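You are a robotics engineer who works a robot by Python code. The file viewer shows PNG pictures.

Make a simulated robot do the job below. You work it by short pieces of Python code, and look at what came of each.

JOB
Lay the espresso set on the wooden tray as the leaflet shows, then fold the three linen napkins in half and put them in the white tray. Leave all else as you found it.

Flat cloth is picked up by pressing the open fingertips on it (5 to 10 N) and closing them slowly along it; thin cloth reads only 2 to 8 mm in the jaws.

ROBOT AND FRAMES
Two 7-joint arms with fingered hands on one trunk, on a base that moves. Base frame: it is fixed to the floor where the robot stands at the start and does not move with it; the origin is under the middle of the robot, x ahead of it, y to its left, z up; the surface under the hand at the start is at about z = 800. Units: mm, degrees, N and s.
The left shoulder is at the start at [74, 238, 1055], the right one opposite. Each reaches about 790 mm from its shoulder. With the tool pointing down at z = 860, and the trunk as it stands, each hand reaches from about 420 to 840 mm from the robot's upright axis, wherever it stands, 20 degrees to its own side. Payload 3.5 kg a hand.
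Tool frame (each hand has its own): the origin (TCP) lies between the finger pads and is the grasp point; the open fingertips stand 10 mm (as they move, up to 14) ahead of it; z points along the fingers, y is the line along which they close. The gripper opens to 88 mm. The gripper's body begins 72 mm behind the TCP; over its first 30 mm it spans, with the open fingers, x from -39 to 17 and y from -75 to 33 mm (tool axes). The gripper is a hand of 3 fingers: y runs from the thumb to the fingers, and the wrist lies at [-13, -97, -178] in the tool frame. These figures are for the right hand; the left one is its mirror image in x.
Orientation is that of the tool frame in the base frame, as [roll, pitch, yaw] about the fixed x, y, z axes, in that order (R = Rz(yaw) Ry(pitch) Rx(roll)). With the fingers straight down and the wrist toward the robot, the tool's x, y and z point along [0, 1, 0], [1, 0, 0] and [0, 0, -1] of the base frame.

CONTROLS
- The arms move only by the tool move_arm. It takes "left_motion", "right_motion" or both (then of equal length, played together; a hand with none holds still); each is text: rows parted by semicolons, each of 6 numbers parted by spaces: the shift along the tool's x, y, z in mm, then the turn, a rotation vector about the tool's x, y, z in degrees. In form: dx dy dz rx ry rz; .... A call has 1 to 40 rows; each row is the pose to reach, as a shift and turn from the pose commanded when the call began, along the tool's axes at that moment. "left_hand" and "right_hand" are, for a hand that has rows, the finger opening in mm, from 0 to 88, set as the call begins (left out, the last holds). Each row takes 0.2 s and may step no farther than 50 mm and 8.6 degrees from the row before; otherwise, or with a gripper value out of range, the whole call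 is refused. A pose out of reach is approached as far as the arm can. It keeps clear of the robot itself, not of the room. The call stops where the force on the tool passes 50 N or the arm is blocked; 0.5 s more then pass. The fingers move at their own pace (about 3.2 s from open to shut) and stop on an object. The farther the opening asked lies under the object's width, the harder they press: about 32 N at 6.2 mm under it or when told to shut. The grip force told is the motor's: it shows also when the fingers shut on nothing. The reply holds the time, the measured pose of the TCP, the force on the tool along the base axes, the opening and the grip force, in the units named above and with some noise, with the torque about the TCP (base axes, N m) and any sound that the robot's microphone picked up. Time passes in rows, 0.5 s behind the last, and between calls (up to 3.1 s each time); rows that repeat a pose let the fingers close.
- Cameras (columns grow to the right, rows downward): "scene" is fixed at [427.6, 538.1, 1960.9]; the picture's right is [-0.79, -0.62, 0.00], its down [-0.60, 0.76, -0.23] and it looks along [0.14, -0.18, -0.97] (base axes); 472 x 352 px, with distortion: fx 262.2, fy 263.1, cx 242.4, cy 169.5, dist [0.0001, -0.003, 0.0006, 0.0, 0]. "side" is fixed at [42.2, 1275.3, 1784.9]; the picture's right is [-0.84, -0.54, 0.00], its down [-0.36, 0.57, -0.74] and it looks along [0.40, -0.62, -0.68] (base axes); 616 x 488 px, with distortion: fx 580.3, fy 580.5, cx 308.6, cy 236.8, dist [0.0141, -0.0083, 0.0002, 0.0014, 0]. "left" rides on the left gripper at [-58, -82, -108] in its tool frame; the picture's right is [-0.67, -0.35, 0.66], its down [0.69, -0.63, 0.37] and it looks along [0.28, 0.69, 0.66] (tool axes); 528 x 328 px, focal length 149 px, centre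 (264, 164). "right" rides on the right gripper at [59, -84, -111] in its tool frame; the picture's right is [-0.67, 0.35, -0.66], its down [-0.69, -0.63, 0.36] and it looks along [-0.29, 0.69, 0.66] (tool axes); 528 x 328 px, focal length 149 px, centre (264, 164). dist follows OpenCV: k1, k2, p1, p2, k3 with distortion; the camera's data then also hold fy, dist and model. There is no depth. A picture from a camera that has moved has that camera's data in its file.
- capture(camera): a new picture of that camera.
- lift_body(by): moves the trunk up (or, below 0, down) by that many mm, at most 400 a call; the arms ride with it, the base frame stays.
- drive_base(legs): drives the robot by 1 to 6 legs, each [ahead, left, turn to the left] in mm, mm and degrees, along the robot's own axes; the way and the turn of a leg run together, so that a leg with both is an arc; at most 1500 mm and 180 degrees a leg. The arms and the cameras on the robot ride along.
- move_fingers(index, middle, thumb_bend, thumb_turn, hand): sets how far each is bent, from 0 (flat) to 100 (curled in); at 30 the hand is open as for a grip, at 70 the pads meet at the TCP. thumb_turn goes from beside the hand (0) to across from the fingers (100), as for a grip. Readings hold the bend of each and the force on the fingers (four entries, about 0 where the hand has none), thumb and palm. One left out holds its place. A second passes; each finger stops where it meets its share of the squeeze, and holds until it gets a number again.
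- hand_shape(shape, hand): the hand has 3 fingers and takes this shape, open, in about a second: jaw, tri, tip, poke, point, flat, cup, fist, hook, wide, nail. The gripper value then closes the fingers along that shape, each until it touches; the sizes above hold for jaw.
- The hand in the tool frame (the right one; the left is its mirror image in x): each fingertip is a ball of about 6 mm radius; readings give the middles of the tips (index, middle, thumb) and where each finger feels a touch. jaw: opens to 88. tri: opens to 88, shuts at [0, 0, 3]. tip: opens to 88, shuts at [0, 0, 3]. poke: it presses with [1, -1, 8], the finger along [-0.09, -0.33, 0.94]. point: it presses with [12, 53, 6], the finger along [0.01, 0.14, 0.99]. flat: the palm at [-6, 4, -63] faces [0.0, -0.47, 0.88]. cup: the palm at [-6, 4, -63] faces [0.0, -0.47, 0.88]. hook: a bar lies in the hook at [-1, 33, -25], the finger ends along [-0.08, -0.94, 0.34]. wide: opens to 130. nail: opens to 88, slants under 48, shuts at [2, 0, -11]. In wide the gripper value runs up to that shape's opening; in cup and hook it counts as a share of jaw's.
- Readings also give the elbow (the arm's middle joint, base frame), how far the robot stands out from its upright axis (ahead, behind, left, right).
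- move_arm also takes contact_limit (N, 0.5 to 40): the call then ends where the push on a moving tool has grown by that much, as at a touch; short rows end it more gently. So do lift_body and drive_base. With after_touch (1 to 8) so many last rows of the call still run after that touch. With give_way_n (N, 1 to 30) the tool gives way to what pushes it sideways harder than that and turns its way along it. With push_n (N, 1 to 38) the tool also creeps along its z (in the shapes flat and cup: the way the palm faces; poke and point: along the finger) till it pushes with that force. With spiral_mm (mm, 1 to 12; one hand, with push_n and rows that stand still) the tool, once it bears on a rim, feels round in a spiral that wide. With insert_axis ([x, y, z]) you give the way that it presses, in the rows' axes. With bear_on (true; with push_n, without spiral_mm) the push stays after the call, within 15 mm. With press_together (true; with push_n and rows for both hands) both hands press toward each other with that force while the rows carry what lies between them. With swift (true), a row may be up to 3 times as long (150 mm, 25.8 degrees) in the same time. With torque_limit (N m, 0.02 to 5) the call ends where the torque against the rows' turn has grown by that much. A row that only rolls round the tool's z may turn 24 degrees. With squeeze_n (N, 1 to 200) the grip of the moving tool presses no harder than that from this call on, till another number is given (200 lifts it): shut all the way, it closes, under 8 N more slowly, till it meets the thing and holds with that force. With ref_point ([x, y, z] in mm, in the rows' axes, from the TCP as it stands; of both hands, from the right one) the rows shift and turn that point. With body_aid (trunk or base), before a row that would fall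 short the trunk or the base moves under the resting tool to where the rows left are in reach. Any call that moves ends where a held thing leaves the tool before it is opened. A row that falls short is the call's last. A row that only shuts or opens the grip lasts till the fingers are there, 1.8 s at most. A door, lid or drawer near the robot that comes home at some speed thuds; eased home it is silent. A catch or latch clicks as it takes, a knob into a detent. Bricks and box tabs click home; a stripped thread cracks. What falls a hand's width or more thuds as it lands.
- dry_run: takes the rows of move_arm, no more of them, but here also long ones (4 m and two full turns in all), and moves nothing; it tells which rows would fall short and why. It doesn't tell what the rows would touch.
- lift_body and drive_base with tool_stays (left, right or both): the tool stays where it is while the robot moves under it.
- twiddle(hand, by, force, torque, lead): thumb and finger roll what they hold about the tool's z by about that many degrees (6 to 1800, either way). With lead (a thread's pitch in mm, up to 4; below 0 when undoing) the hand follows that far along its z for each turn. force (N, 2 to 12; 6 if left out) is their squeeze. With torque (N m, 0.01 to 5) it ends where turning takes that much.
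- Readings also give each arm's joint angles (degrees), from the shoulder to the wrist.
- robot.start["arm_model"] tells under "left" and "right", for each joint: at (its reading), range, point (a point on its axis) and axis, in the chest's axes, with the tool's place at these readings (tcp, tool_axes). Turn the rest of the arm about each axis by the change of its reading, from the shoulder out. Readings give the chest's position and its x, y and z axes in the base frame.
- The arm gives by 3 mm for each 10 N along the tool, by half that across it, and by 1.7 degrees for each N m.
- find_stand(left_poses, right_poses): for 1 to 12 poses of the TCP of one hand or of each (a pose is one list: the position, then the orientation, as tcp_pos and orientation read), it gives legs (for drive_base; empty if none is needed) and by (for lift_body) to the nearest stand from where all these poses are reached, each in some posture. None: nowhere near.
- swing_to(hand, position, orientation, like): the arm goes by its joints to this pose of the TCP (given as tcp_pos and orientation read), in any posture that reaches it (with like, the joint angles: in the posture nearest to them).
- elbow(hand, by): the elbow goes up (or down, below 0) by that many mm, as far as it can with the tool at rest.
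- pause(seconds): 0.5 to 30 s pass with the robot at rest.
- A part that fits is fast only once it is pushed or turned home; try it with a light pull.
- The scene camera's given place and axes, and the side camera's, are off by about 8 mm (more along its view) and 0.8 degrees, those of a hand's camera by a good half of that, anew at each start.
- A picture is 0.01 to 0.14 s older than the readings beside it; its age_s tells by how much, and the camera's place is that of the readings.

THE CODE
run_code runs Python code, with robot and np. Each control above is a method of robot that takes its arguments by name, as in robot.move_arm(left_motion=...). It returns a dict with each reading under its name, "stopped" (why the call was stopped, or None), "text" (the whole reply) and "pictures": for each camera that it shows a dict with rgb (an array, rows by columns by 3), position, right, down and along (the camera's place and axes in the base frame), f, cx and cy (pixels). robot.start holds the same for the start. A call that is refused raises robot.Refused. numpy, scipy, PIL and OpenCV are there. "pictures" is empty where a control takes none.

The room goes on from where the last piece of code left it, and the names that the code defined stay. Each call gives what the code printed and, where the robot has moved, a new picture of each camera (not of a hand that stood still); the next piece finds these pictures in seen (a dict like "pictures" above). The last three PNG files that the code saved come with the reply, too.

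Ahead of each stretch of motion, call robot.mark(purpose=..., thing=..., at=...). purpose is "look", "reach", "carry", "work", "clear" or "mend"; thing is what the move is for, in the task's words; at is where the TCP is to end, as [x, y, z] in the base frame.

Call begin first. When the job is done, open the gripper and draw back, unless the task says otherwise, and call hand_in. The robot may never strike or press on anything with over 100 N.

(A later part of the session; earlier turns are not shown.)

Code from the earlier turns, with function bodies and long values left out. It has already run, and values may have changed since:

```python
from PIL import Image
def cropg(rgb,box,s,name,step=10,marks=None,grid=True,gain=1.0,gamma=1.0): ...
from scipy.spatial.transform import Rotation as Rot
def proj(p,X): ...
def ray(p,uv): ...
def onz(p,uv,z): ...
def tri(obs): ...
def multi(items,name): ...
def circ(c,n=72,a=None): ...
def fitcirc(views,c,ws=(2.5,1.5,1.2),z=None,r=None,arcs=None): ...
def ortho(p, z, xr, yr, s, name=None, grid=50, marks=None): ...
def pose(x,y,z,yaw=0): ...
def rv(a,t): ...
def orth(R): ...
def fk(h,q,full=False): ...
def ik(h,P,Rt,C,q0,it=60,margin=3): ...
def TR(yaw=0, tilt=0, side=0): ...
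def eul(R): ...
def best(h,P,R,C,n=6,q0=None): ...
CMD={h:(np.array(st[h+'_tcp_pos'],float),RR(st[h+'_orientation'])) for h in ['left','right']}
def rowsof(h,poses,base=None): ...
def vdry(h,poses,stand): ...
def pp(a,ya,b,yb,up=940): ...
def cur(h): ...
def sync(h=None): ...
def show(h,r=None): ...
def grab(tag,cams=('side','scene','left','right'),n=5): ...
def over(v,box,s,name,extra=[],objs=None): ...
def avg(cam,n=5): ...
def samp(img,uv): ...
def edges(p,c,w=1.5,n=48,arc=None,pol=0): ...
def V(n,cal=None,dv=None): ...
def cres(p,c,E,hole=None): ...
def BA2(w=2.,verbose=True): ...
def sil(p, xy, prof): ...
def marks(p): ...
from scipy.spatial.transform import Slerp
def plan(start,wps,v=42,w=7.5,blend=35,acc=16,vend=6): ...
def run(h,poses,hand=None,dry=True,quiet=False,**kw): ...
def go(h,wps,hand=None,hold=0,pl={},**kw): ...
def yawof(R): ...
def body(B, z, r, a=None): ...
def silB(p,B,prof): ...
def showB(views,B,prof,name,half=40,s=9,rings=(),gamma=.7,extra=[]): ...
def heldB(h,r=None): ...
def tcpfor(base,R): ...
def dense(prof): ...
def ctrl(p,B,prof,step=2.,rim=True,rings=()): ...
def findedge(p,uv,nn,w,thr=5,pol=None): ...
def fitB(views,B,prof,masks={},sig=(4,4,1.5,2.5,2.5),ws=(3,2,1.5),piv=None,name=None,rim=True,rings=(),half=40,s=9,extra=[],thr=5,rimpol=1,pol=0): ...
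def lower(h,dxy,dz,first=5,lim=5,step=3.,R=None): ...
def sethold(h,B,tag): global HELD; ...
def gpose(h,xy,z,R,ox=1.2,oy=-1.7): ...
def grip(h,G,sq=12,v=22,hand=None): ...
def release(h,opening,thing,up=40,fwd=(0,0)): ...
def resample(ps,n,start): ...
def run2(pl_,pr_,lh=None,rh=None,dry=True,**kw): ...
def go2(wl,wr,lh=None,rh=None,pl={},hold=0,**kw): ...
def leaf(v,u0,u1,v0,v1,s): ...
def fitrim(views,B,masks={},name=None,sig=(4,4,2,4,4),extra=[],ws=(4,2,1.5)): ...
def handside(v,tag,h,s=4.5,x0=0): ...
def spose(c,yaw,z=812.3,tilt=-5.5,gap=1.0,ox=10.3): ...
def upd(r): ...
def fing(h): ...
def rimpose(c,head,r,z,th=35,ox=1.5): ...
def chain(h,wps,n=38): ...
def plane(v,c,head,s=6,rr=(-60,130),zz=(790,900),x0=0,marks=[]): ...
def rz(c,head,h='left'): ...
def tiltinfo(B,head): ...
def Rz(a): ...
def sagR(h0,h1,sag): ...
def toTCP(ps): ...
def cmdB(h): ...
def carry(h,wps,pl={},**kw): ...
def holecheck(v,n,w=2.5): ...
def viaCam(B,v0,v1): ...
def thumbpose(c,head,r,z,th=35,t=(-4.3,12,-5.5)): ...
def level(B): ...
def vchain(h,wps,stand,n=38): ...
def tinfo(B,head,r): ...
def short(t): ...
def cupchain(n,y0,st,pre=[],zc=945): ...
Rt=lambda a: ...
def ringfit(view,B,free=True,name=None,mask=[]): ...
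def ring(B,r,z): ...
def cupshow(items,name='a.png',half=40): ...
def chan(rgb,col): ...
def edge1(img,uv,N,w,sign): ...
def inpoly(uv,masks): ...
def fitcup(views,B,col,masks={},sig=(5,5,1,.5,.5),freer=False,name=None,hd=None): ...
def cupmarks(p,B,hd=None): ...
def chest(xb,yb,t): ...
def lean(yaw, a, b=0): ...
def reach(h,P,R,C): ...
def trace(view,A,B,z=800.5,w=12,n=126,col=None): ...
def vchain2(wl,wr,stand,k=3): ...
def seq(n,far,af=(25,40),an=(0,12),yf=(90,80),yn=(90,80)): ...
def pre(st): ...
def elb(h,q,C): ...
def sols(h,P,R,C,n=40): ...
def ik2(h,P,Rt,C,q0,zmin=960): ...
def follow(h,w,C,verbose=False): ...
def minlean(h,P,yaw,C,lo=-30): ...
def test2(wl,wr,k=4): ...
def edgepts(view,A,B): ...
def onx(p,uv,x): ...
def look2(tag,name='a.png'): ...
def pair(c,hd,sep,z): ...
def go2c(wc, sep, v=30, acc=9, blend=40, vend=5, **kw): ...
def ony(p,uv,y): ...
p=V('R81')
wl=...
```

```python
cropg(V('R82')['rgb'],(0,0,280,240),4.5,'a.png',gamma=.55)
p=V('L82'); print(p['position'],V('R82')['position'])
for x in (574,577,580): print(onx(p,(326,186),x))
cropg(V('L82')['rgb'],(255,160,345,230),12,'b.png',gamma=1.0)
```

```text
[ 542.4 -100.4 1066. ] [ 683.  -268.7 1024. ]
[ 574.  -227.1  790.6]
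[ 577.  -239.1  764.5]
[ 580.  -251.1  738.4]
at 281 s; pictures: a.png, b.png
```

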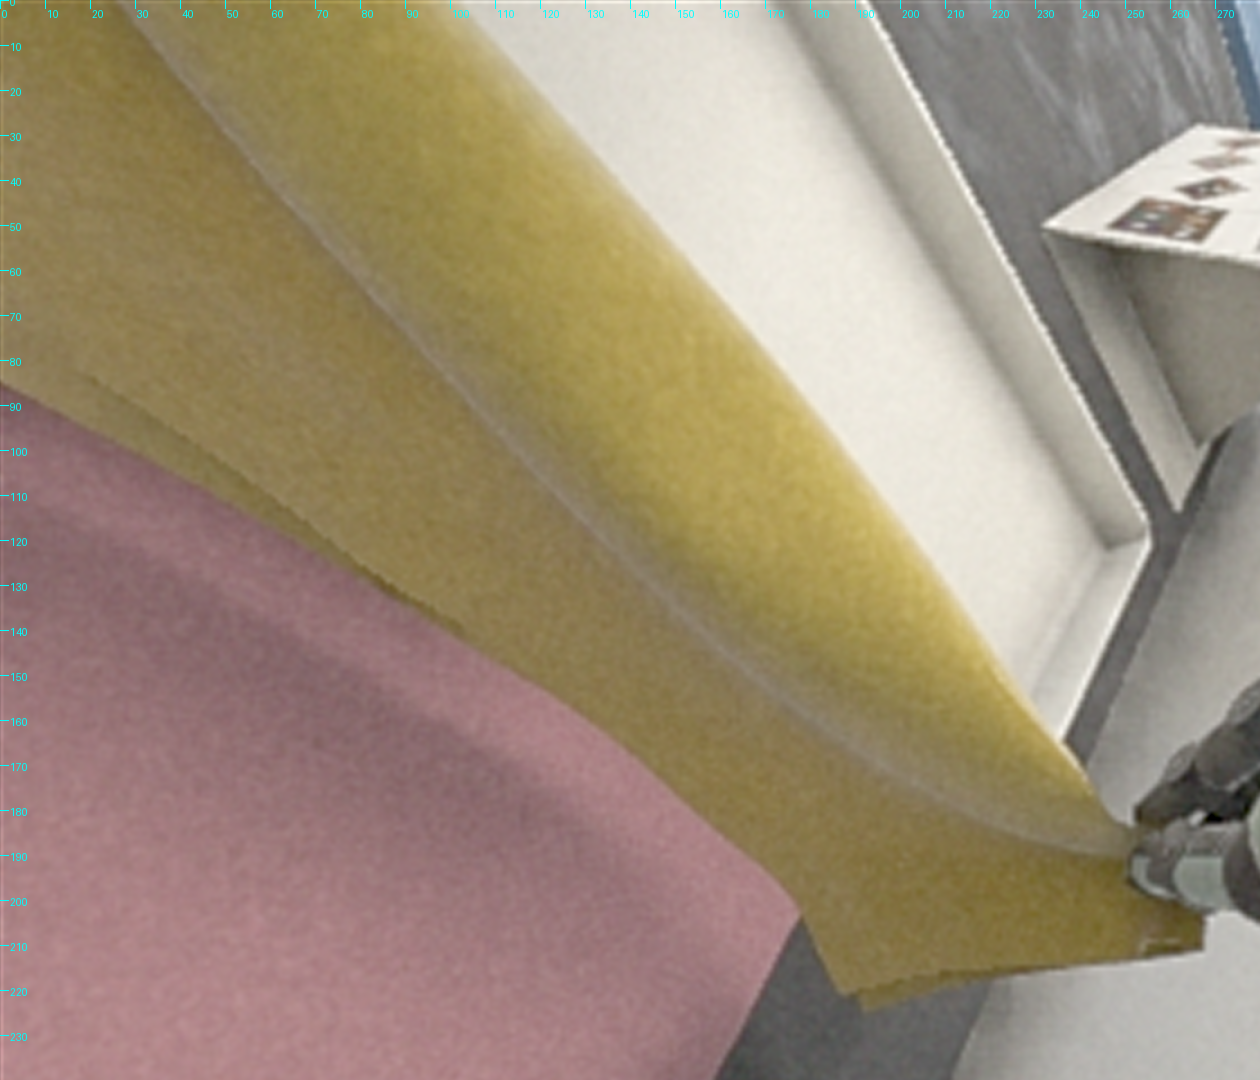

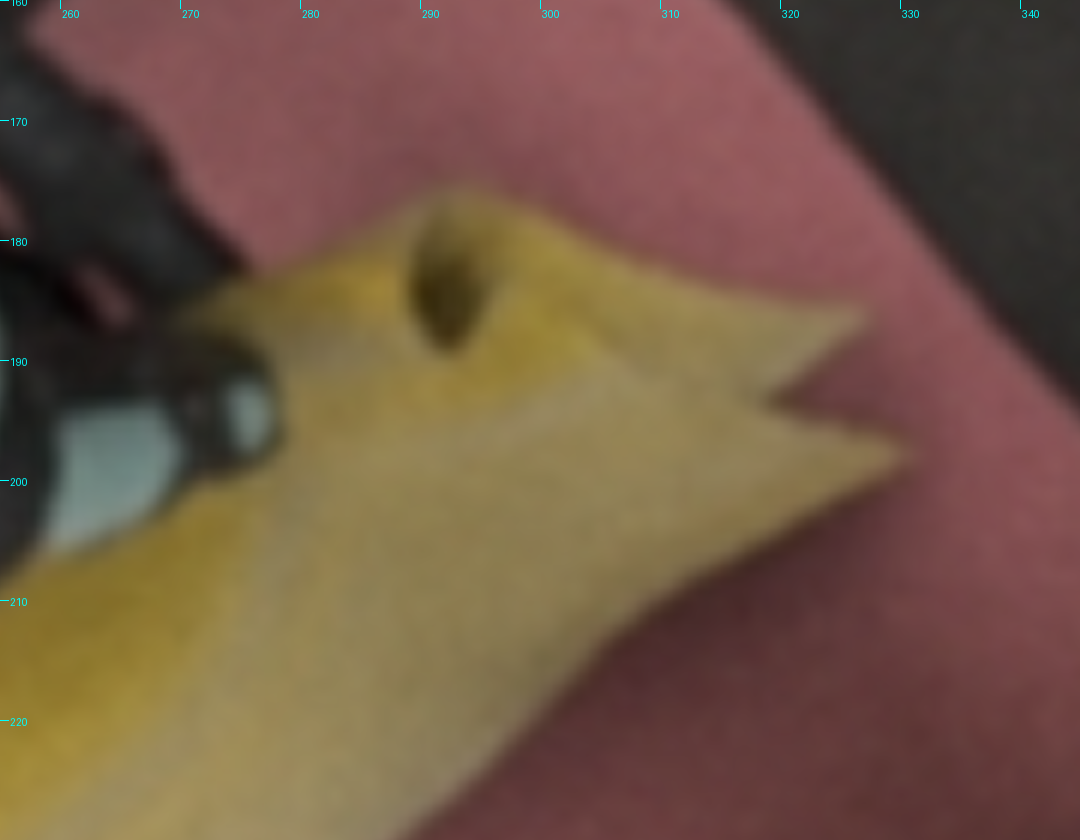

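```python
pR=V('R82'); pL=V('L82')
def lineplane(p,a,b): n=np.cross(ray(p,a)[0],ray(p,b)[0]); return n/np.linalg.norm(n),p['position']
def hit(p,uv,pl): d=ray(p,uv)[0]; return p['position']+d*((pl[1]-p['position'])@pl[0])/(d@pl[0])
print('short layer',hit(pL,(327,186),lineplane(pR,(20,83),(75,122))))
print('long layer',hit(pL,(331,197.5),lineplane(pR,(0,85),(45,108))))
print(proj(pR,np.array([[578.6,-197.8,810.3]])))
for z in (815,825,835,845): X=onz(pL,(327,186),z); print(X,proj(pR,X))
```

```text
short layer [ 566.6 -201.   845.2]
long layer [ 579.3 -202.9  795.4]
[[-146.3  -12.3]]
[[ 569.9 -214.8  815. ]] [[-279.1  -50.4]]
[[ 568.8 -210.2  825. ]] [[-277.5  -73.2]]
[[ 567.7 -205.7  835. ]] [[-275.8  -98. ]]
[[ 566.6 -201.1  845. ]] [[-273.9 -125. ]]
at 281 s; pictures: none, as the robot has not moved
```

```python
def go2p(wp,v=24,acc=7,blend=30,vend=4,sep=None,**kw):
    # wp: list of (P_near,R_near,P_far,R_far); shared timing
    A=[np.array(CMD['left'][0])]+[np.array(w[0],float) for w in wp]; B_=[np.array(CMD['right'][0])]+[np.array(w[2],float) for w in wp]
    L=[max(np.linalg.norm(A[i+1]-A[i]),np.linalg.norm(B_[i+1]-B_[i]),1) for i in range(len(wp))]; Sx=np.r_[0,np.cumsum(L)]
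    X=np.c_[np.array(A),np.array(B_)]; lin=lambda s: np.array([np.interp(s,Sx,X[:,k]) for k in range(6)])
    def pos(s):
        for i in range(1,len(Sx)-1):
            b=min(blend,L[i-1]/2,L[i]/2)
            if abs(s-Sx[i])<b: t=(s-Sx[i]+b)/(2*b); return (1-t)**2*lin(Sx[i]-b)+2*t*(1-t)*X[i]+t*t*lin(Sx[i]+b)
        return lin(s)
    n=1
    while True:
        sp=np.array([min(v,acc*(i+.7),vend+acc*.7*(n-1-i)) for i in range(n)])
        if sp.sum()>=Sx[-1]: break
        n+=1
    ss=np.minimum(np.cumsum(sp)*Sx[-1]/sp.sum(),Sx[-1])
    sl=Slerp(Sx,Rot.from_matrix(np.array([CMD['left'][1]]+[w[1] for w in wp]))); sr=Slerp(Sx,Rot.from_matrix(np.array([CMD['right'][1]]+[w[3] for w in wp])))
    a,b=[],[]
    for s in ss:
        x=pos(s); p,q=x[:3],x[3:]
        if sep: m=(p+q)/2; u=(q-p)/np.linalg.norm(q-p); p,q=m-u*sep/2,m+u*sep/2
        a.append((p,sl(s).as_matrix())); b.append((q,sr(s).as_matrix()))
    print('rows',n); return run2(a,b,**kw)
sync()
XN,XF=606,790
go2p([((XN,-184,992),lean(-87,0),(XF,-178,974),lean(79,25)),((XN,-94,992),lean(-84,0),(XF,-70,970),lean(78,28)),((XN,-92,908),lean(-83,0),(XF,-63,913),lean(78,27))],v=20,acc=6,sep=184.5)
fing('left'); fing('right')
grab(83,n=1)
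multi([(V('side83')['rgb'],(295,60,435,200),5.7,{}),(V('scene83')['rgb'],(230,40,320,130),800/90,{})],'a.png')
multi([(V('L83')['rgb'],(170,130,350,310),4.4,dict(gamma=.9)),(V('R83')['rgb'],(0,0,290,290),800/290,dict(gamma=.7))],'b.png')
```

```text
rows 16
left t 285.5 pos [605.7, -91.1, 908.8] ori [-179.7, 0.1, 6.9] F [-0.2, -0.7, 1.3] gap 0.0 gF 6.3 elbow [434.0, 238.0, 1061.0] stop None
right t 285.5 pos [785.9, -63.4, 913.4] ori [173.9, 26.5, 166.5] F [-0.9, 1.2, 1.5] gap 0.0 gF 6.3 elbow [436.0, -284.0, 1031.0] stop None
 tips [[-5.2, 6.6, 3.0], [8.5, -3.6, 2.1], [-0.8, -4.7, 0.5]] bend [70.0, 73.0, 69.0, 100.0] f [0.0, 0.1, 0.1, 0.0, 0.0, 0.0] touch None
 tips [[5.1, 4.1, 3.9], [-8.7, 3.3, 2.2], [0.2, -6.2, 2.1]] bend [70.0, 71.0, 70.0, 100.0] f [0.1, 0.1, 0.0, 0.1, 0.0, 0.0] touch None
at 287 s; pictures: scene, right, left, side, a.png, b.png
```

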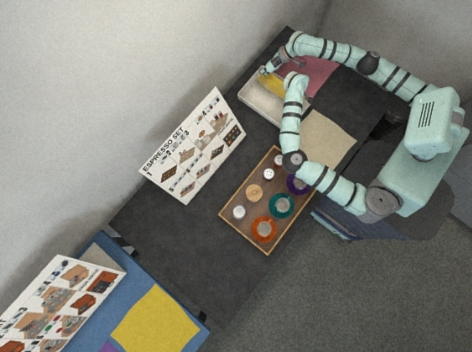

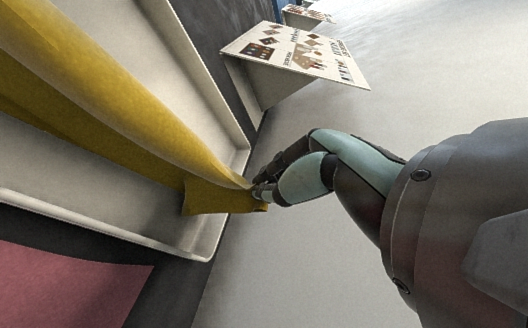

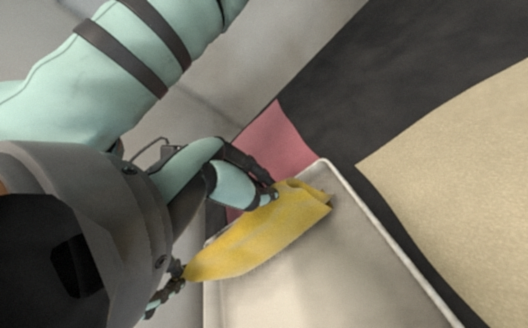

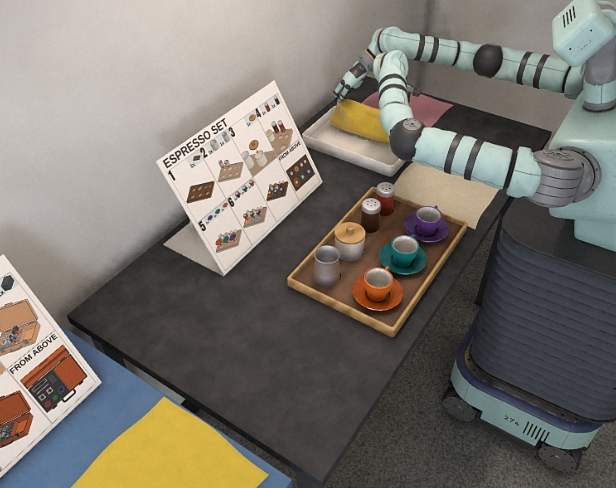

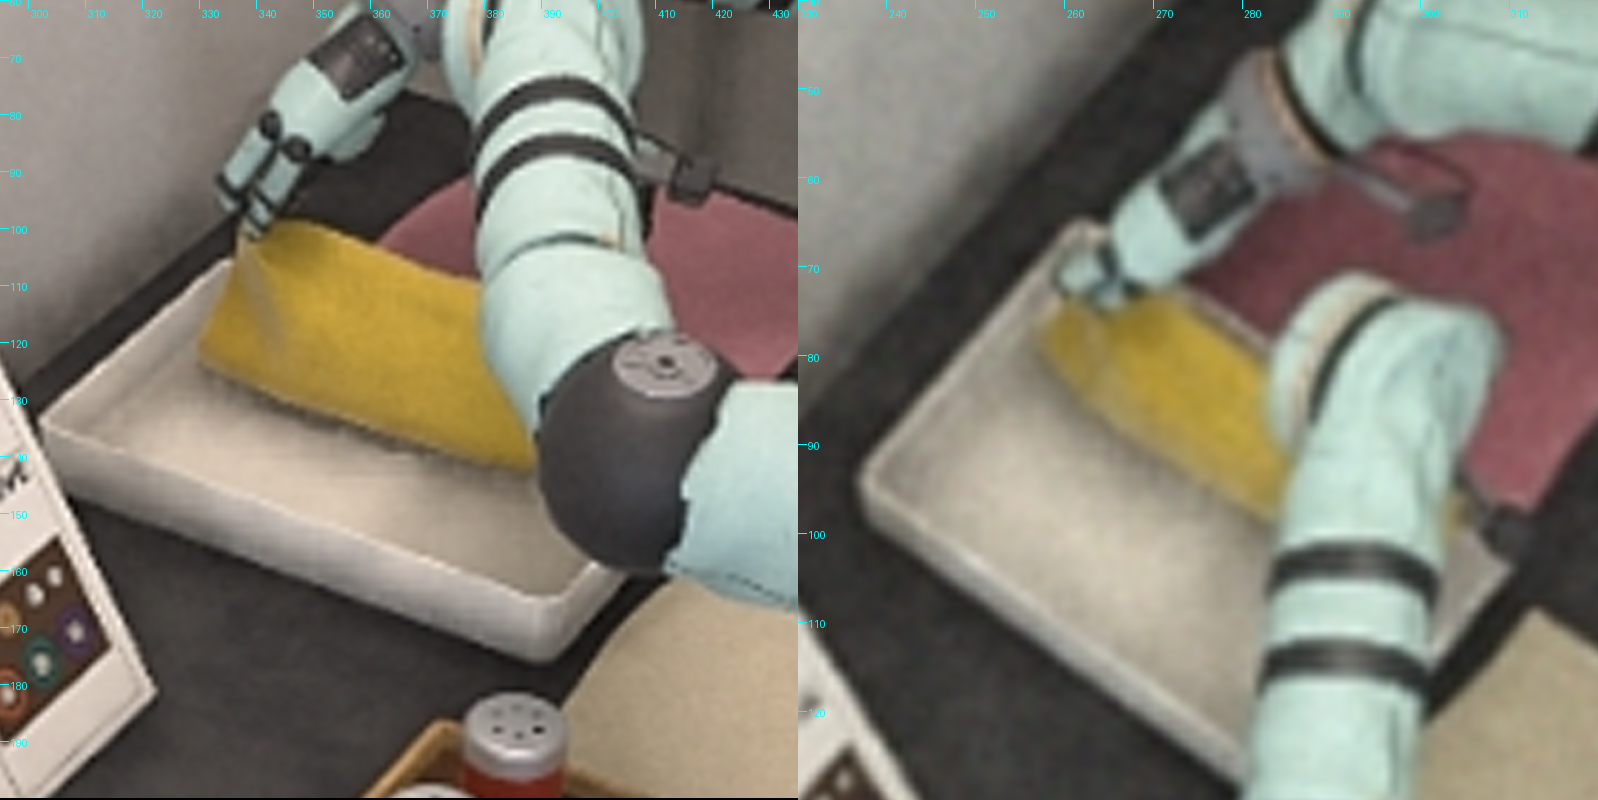

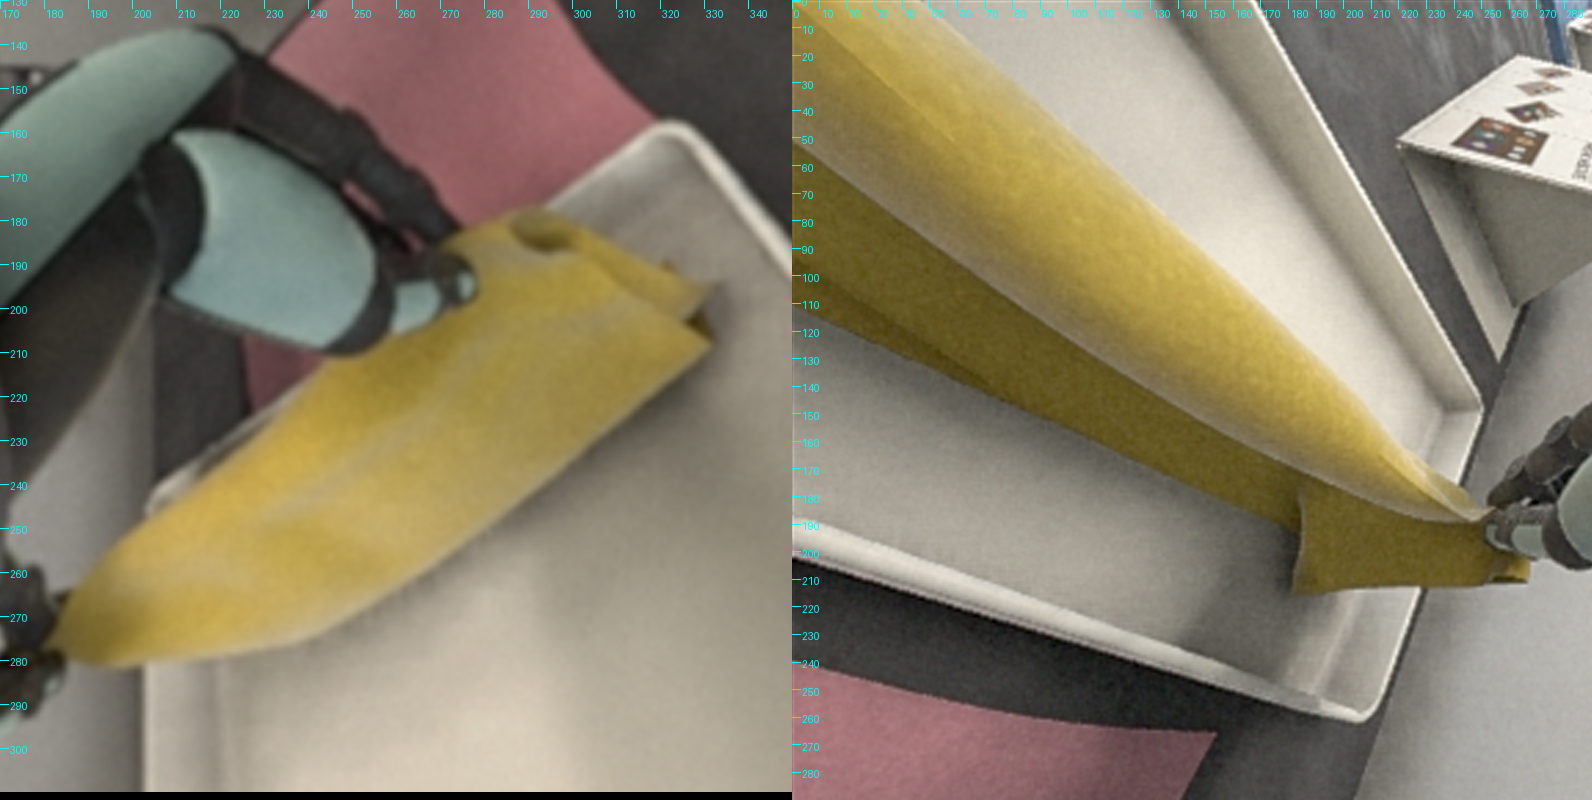

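```python
TRAY=np.array([[551,-129,804],[841,-129,804],[841,59,804],[551,59,804],[551,-129,804.]])
im1=ortho(V('R83'),805,(530,870),(-160,80),2.6,grid=25,marks=[TRAY]); im2=ortho(V('L83'),805,(530,870),(-160,80),2.6,grid=25,marks=[TRAY])
def hcat(ims,name):
    o=Image.new('RGB',(sum(i.width for i in ims),max(i.height for i in ims))); x=0
    for i in ims: o.paste(i,(x,0)); x+=i.width
    o.save(name)
hcat([im1,im2],'a.png')
cropg(V('L83')['rgb'],(275,160,355,230),13,'b.png',gamma=1.1)
```

```text
at 287 s; pictures: a.png, b.png
```

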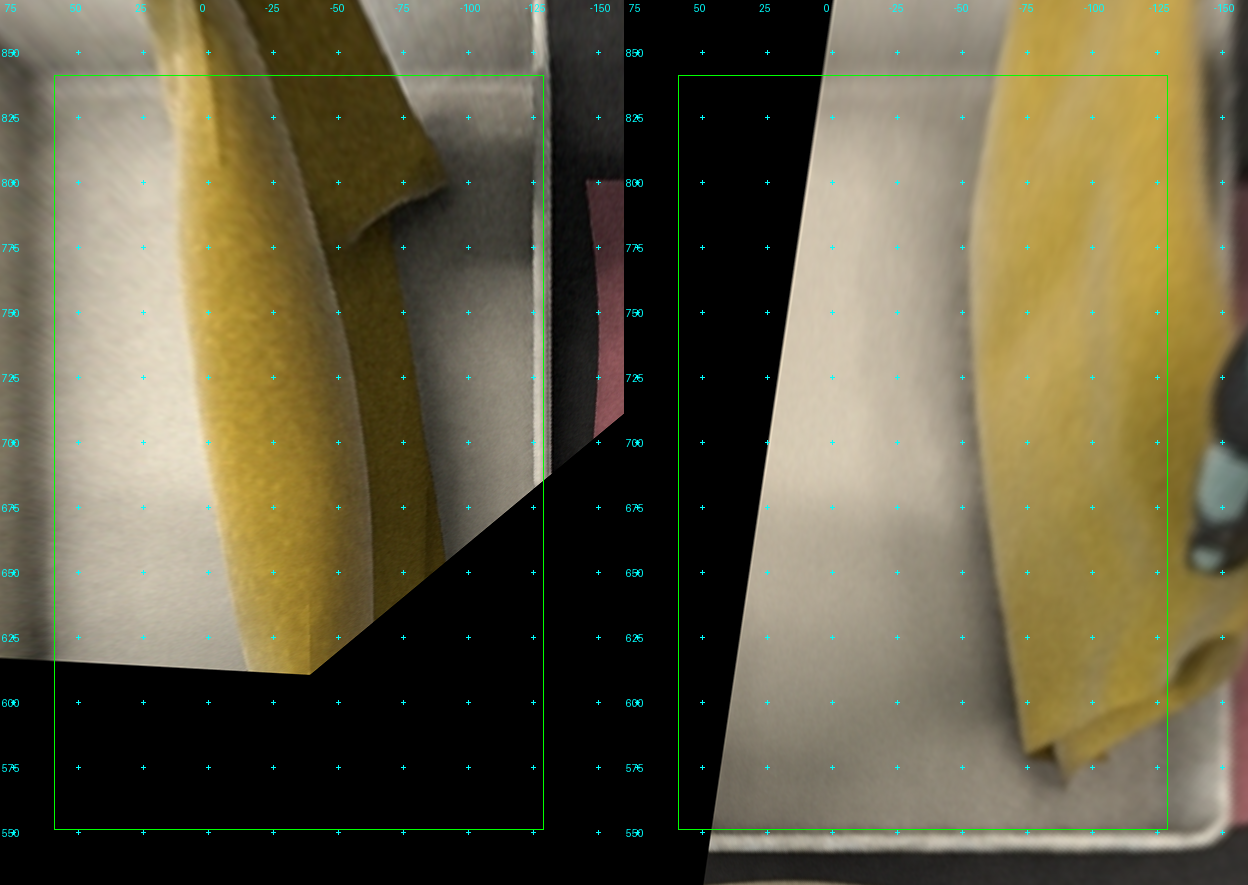

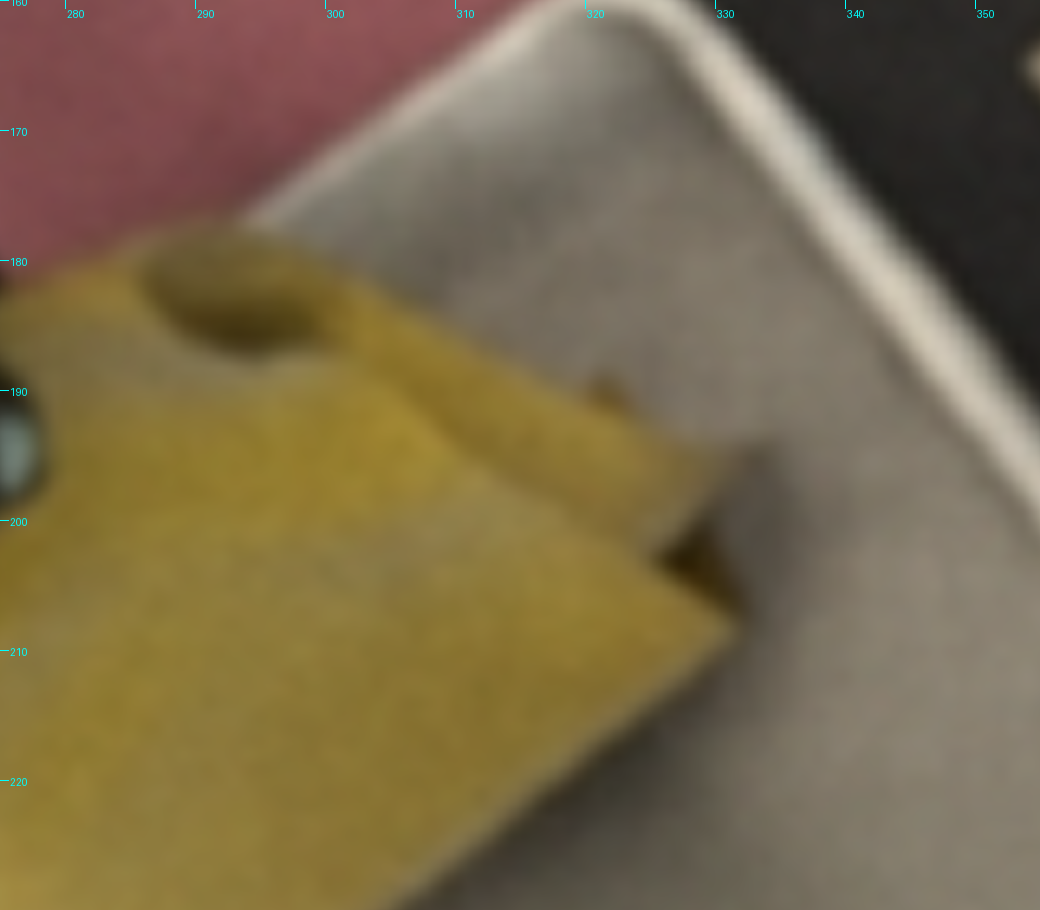

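```python
sync()
wp=[]
for f in (.25,.5,.75,1.):
    tn=np.radians(72*f); tf=np.radians(5+66*f)
    wp.append(((607+2*f,-91+100*np.sin(tn),807+100*np.cos(tn)),lean(-83+3*f,0),(787+3*f,-72+114*np.sin(tf),807+114*np.cos(tf)),lean(78-4*f,27+6*f)))
print([(np.round(w[0]),np.round(w[2])) for w in wp])
go2p(wp,v=16,acc=6,sep=184.5)
fing('left'); fing('right')
grab(84,n=2)
multi([(V('side84')['rgb'],(295,60,435,200),5.7,{}),(V('scene84')['rgb'],(230,50,320,140),800/90,{})],'a.png')
hcat([ortho(V(v),806,(530,870),(-160,80),2.6,grid=25,marks=[TRAY]) for v in ('R84','L84')],'b.png')
```

```text
[(array([608., -60., 902.]), array([788., -30., 913.])), (array([608., -32., 888.]), array([788.,  -2., 897.])), (array([608., -10., 866.]), array([789.,  21., 873.])), (array([609.,   4., 838.]), array([790.,  36., 844.]))]
rows 11
left t 294.5 pos [608.7, 2.4, 837.0] ori [179.9, 0.2, 10.0] F [0.7, 0.4, 0.7] gap 0.0 gF 6.4 elbow [411.0, 317.1, 1019.0] stop None
right t 294.5 pos [790.0, 35.8, 843.7] ori [169.9, 31.6, 161.2] F [-0.3, 1.7, 0.7] gap 0.0 gF 6.4 elbow [427.0, -204.0, 1000.0] stop None
 tips [[-5.2, 6.6, 3.0], [8.5, -3.6, 2.1], [-0.8, -4.7, 0.5]] bend [70.0, 73.0, 69.0, 100.0] f [0.1, 0.0, 0.1, 0.0, 0.0, 0.0] touch None
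 tips [[5.1, 4.1, 3.9], [-8.7, 3.3, 2.2], [0.2, -6.2, 2.1]] bend [70.0, 71.0, 70.0, 100.0] f [0.0, 0.1, 0.0, 0.0, 0.0, 0.1] touch None
at 296 s; pictures: scene, right, left, side, a.png, b.png
```

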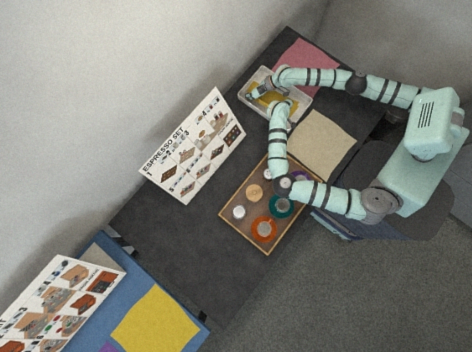

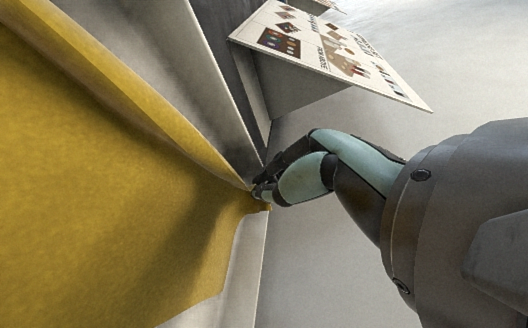

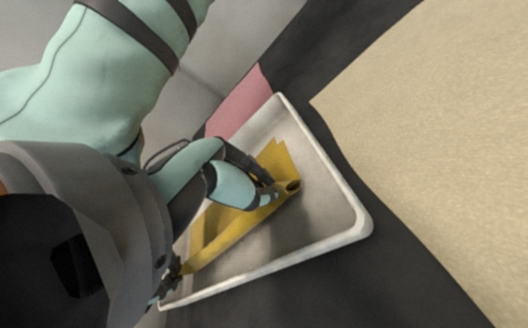

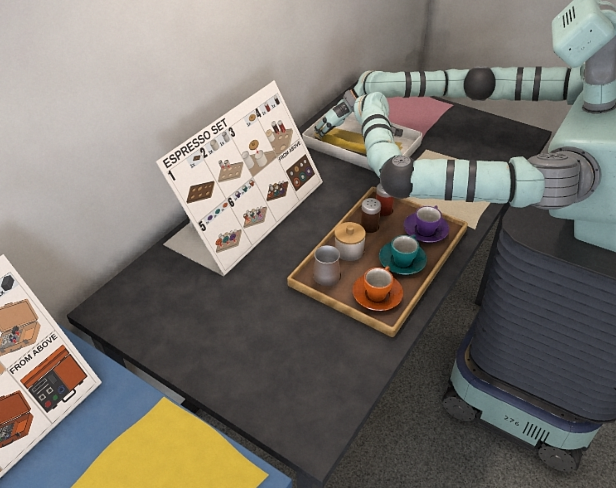

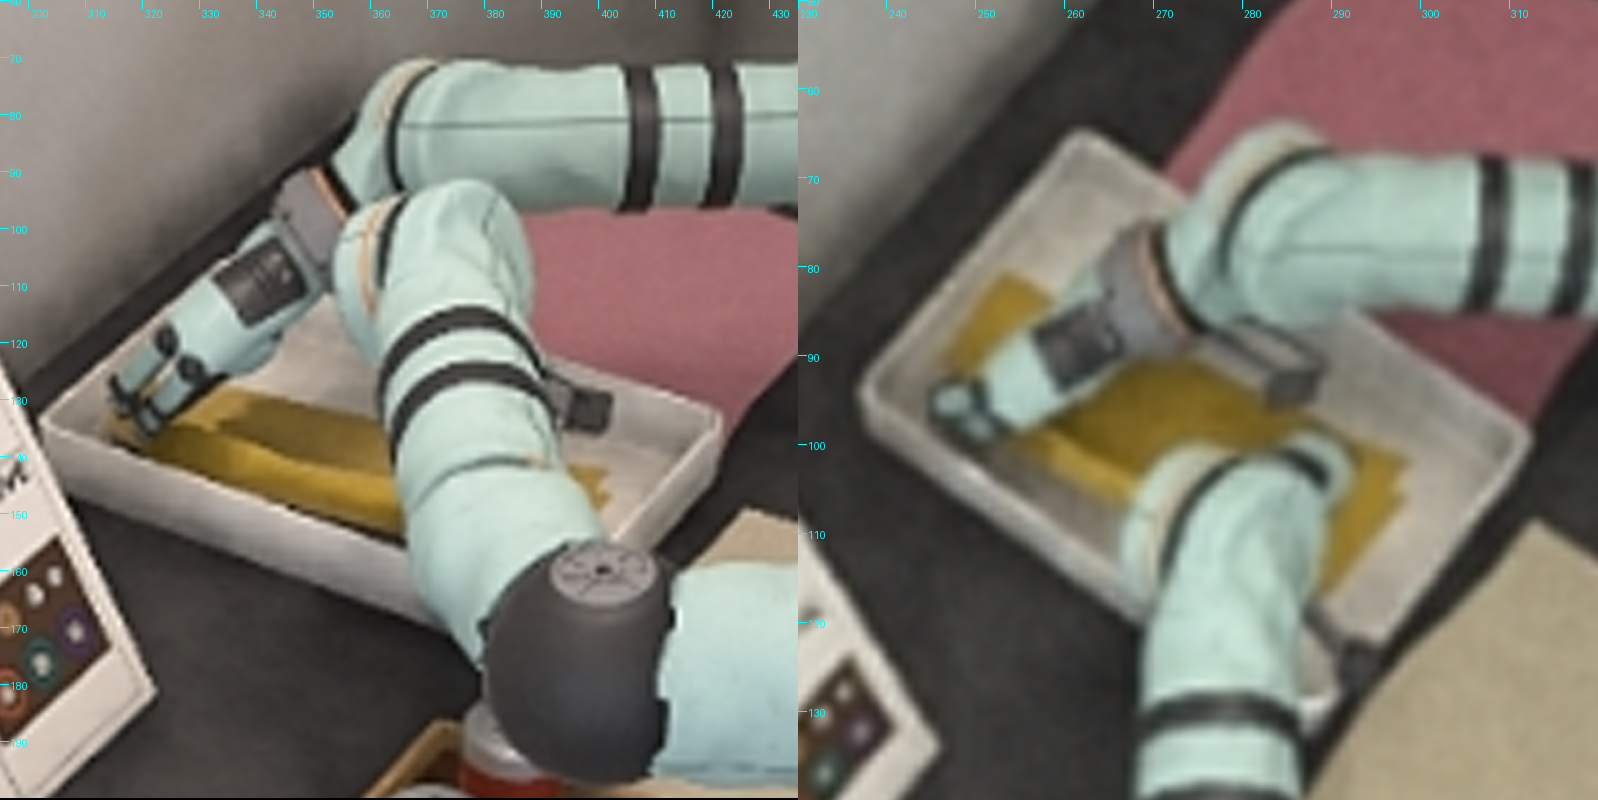

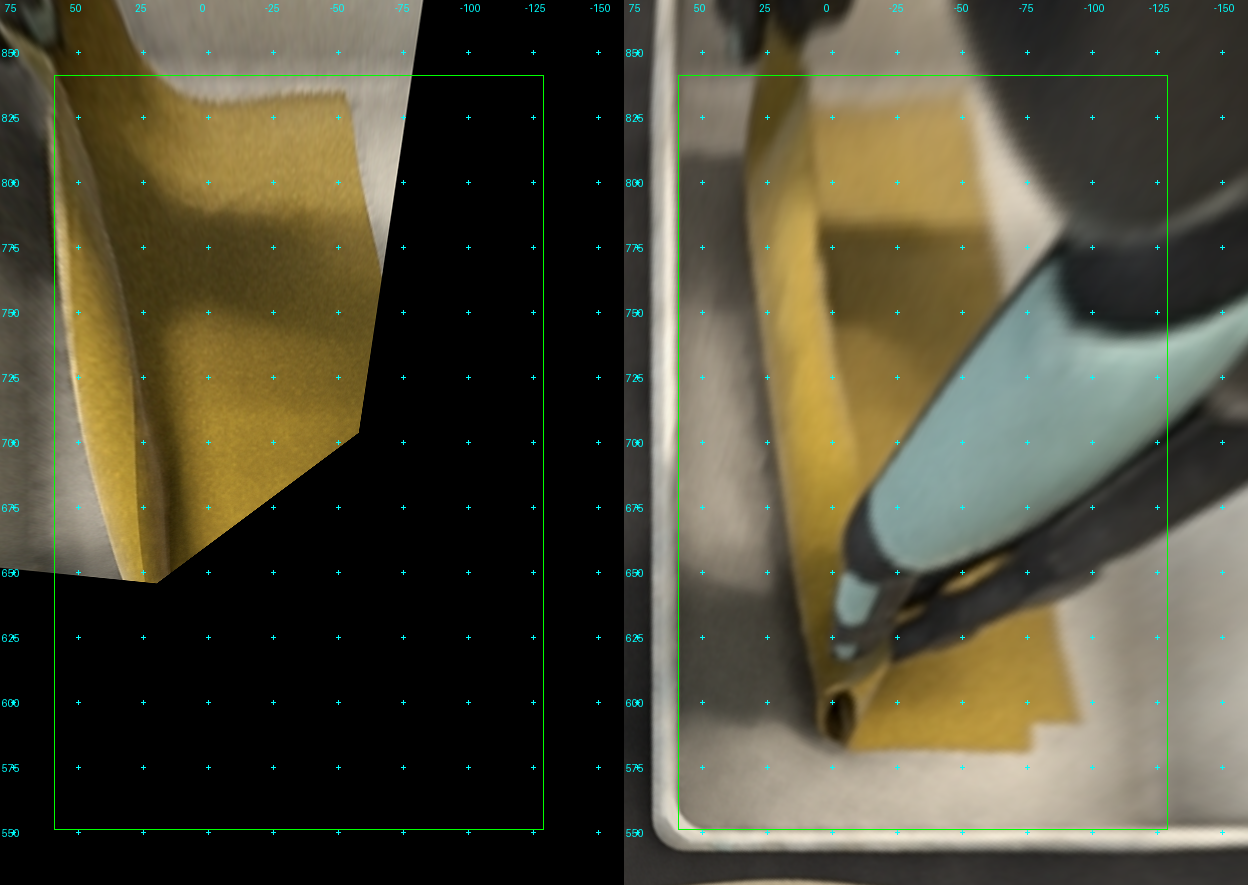

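```python
sync(); robot.mark(purpose='mend',thing='yellow linen napkin',at=[790,10,818])
wp=[((607,-25,868),lean(-82,0),(789,-25,895),lean(77,29)),((606,-55,892),lean(-88,0),(788,-100,924),lean(82,26)),((605,-48,884),lean(-90,0),(788,-80,906),lean(82,26))]
go2p(wp,v=18,acc=6,blend=14,sep=184.5)
grab(85,n=1)
multi([(V('side85')['rgb'],(295,60,435,200),5.7,{}),(V('scene85')['rgb'],(230,40,320,130),800/90,{})],'a.png')
hcat([ortho(V(v),806,(530,870),(-160,80),2.6,grid=25,marks=[TRAY]) for v in ('R85','L85')],'b.png')
```

```text
rows 14
left t 299.2 pos [606.7, -48.2, 884.6] ori [179.9, -0.2, 0.5] F [-1.8, 1.3, -0.2] gap 0.0 gF 5.8 elbow [428.0, 268.0, 1039.0] stop None
right t 299.2 pos [786.8, -79.4, 906.6] ori [176.1, 25.7, 171.3] F [-0.5, 0.8, 1.4] gap 0.0 gF 5.8 elbow [436.0, -279.0, 1034.0] stop None
at 299 s; pictures: scene, right, left, side, a.png, b.png
```

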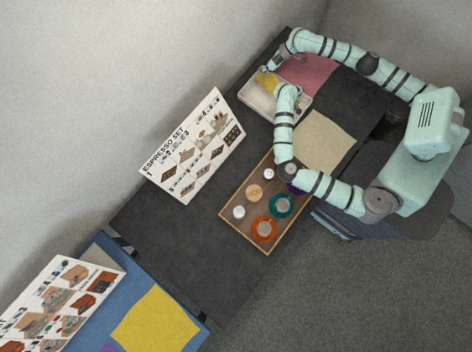

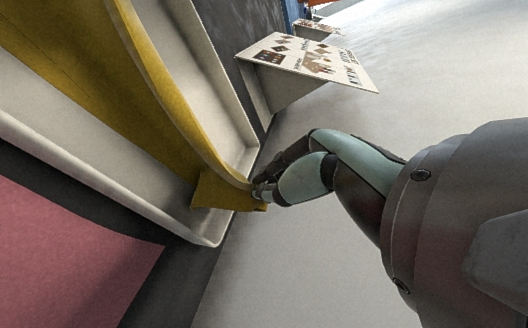

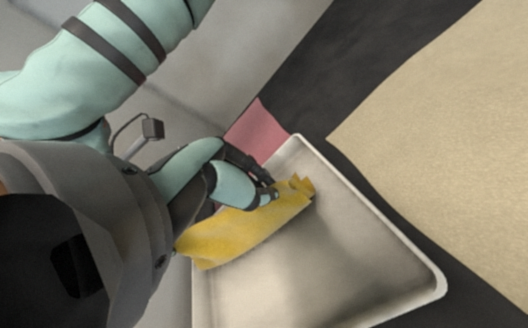

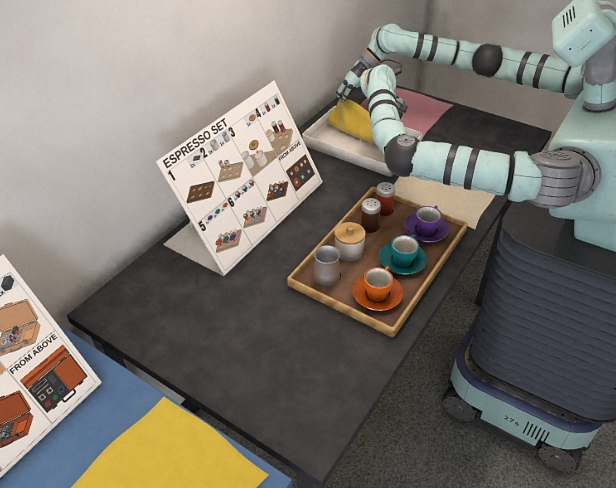

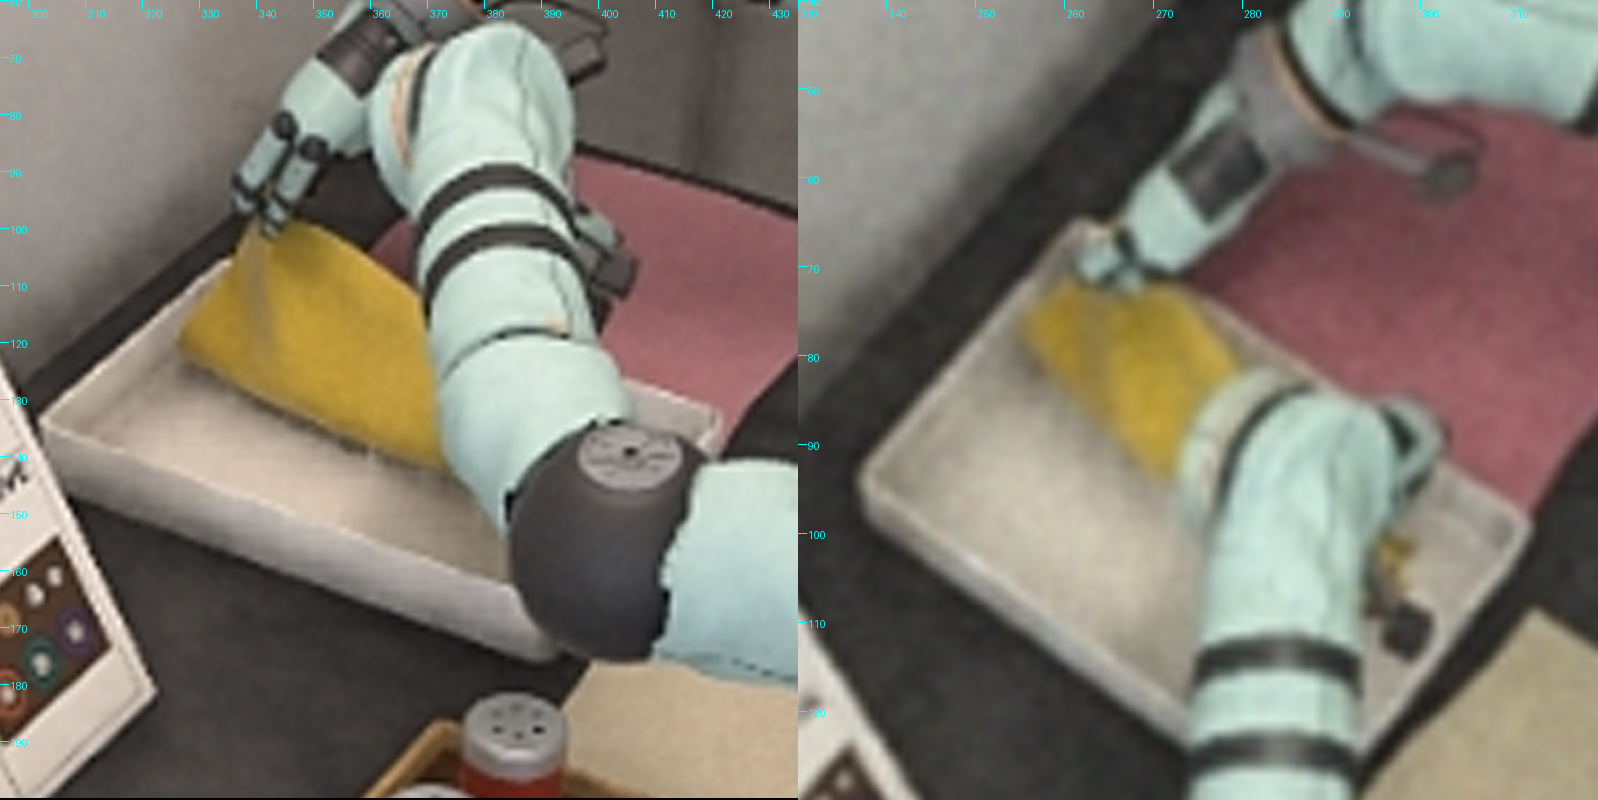

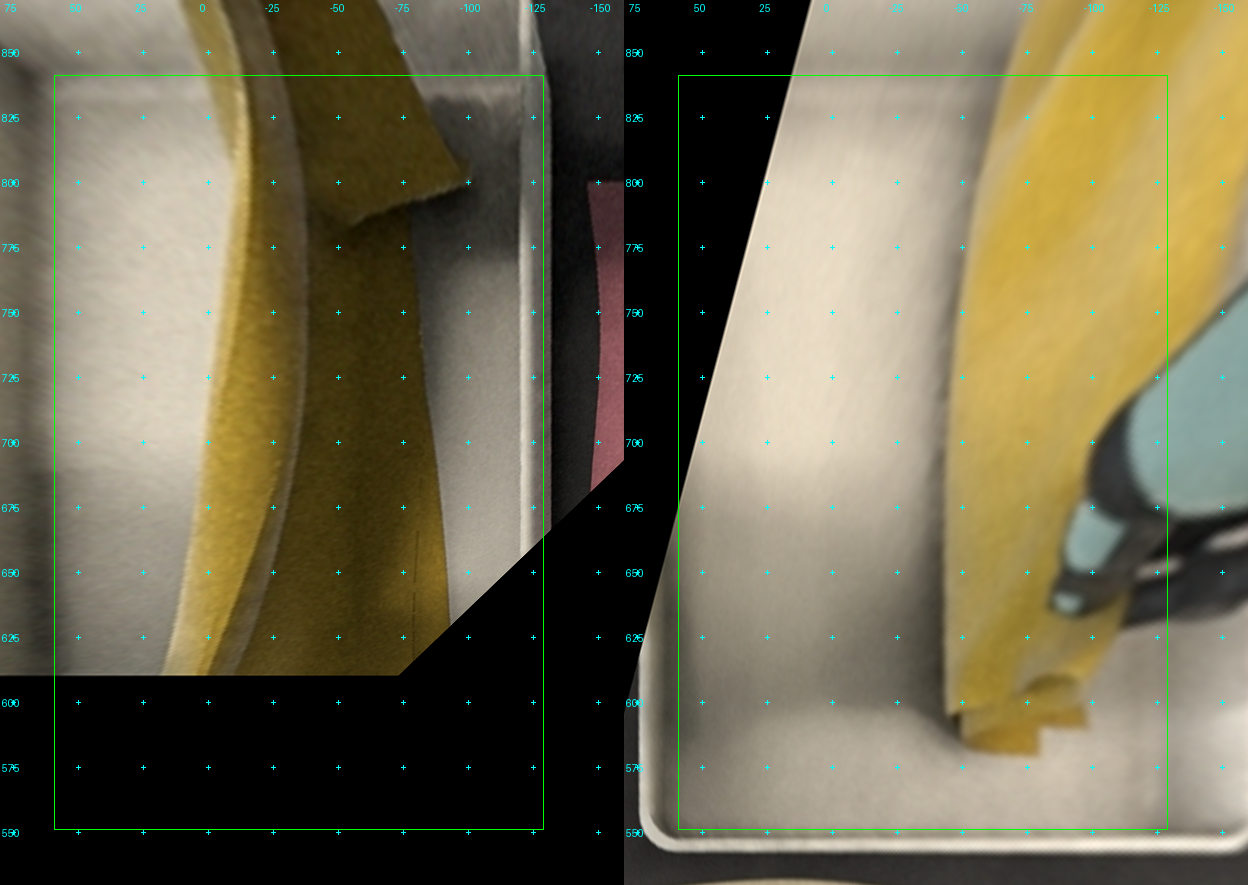

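```python
sync(); robot.mark(purpose='carry',thing='yellow linen napkin',at=[790,24,822])
wp=[((607,-28,866),lean(-88,0),(788,-35,885),lean(80,28)),((607,-6,842),lean(-87,0),(789,0,851),lean(77,31)),((607,13,819),lean(-86,0),(790,24,823),lean(75,33))]
go2p(wp,v=15,acc=6,blend=14,sep=184,contact_limit=None) if False else go2p(wp,v=15,acc=6,blend=14,sep=184)
fing('left'); fing('right')
grab(86,n=1)
multi([(V('side86')['rgb'],(295,60,435,200),5.7,{}),(V('scene86')['rgb'],(230,50,320,140),800/90,{})],'a.png')
hcat([ortho(V(v),806,(530,870),(-160,80),2.6,grid=25,marks=[TRAY]) for v in ('R86','L86')],'b.png')
```

```text
rows 12
left t 302.7 pos [606.8, 13.6, 819.0] ori [-180.0, -0.1, 4.0] F [0.1, 1.2, -0.1] gap 0.0 gF 6.4 elbow [408.0, 318.0, 1001.0] stop None
right t 302.7 pos [790.8, 24.0, 823.2] ori [170.7, 31.8, 162.4] F [-0.3, 1.6, 1.2] gap 0.0 gF 6.0 elbow [425.0, -209.0, 990.0] stop None
 tips [[-5.2, 6.6, 3.0], [8.5, -3.6, 2.1], [-0.8, -4.7, 0.5]] bend [70.0, 73.0, 69.0, 100.0] f [0.0, 0.1, 0.0, 0.1, 0.0, 0.0] touch None
 tips [[5.1, 4.1, 3.9], [-8.7, 3.3, 2.2], [0.2, -6.2, 2.1]] bend [70.0, 71.0, 70.0, 100.0] f [0.0, 0.0, 0.0, 0.0, 0.0, 0.0] touch None
at 303 s; pictures: scene, right, left, side, a.png, b.png
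```

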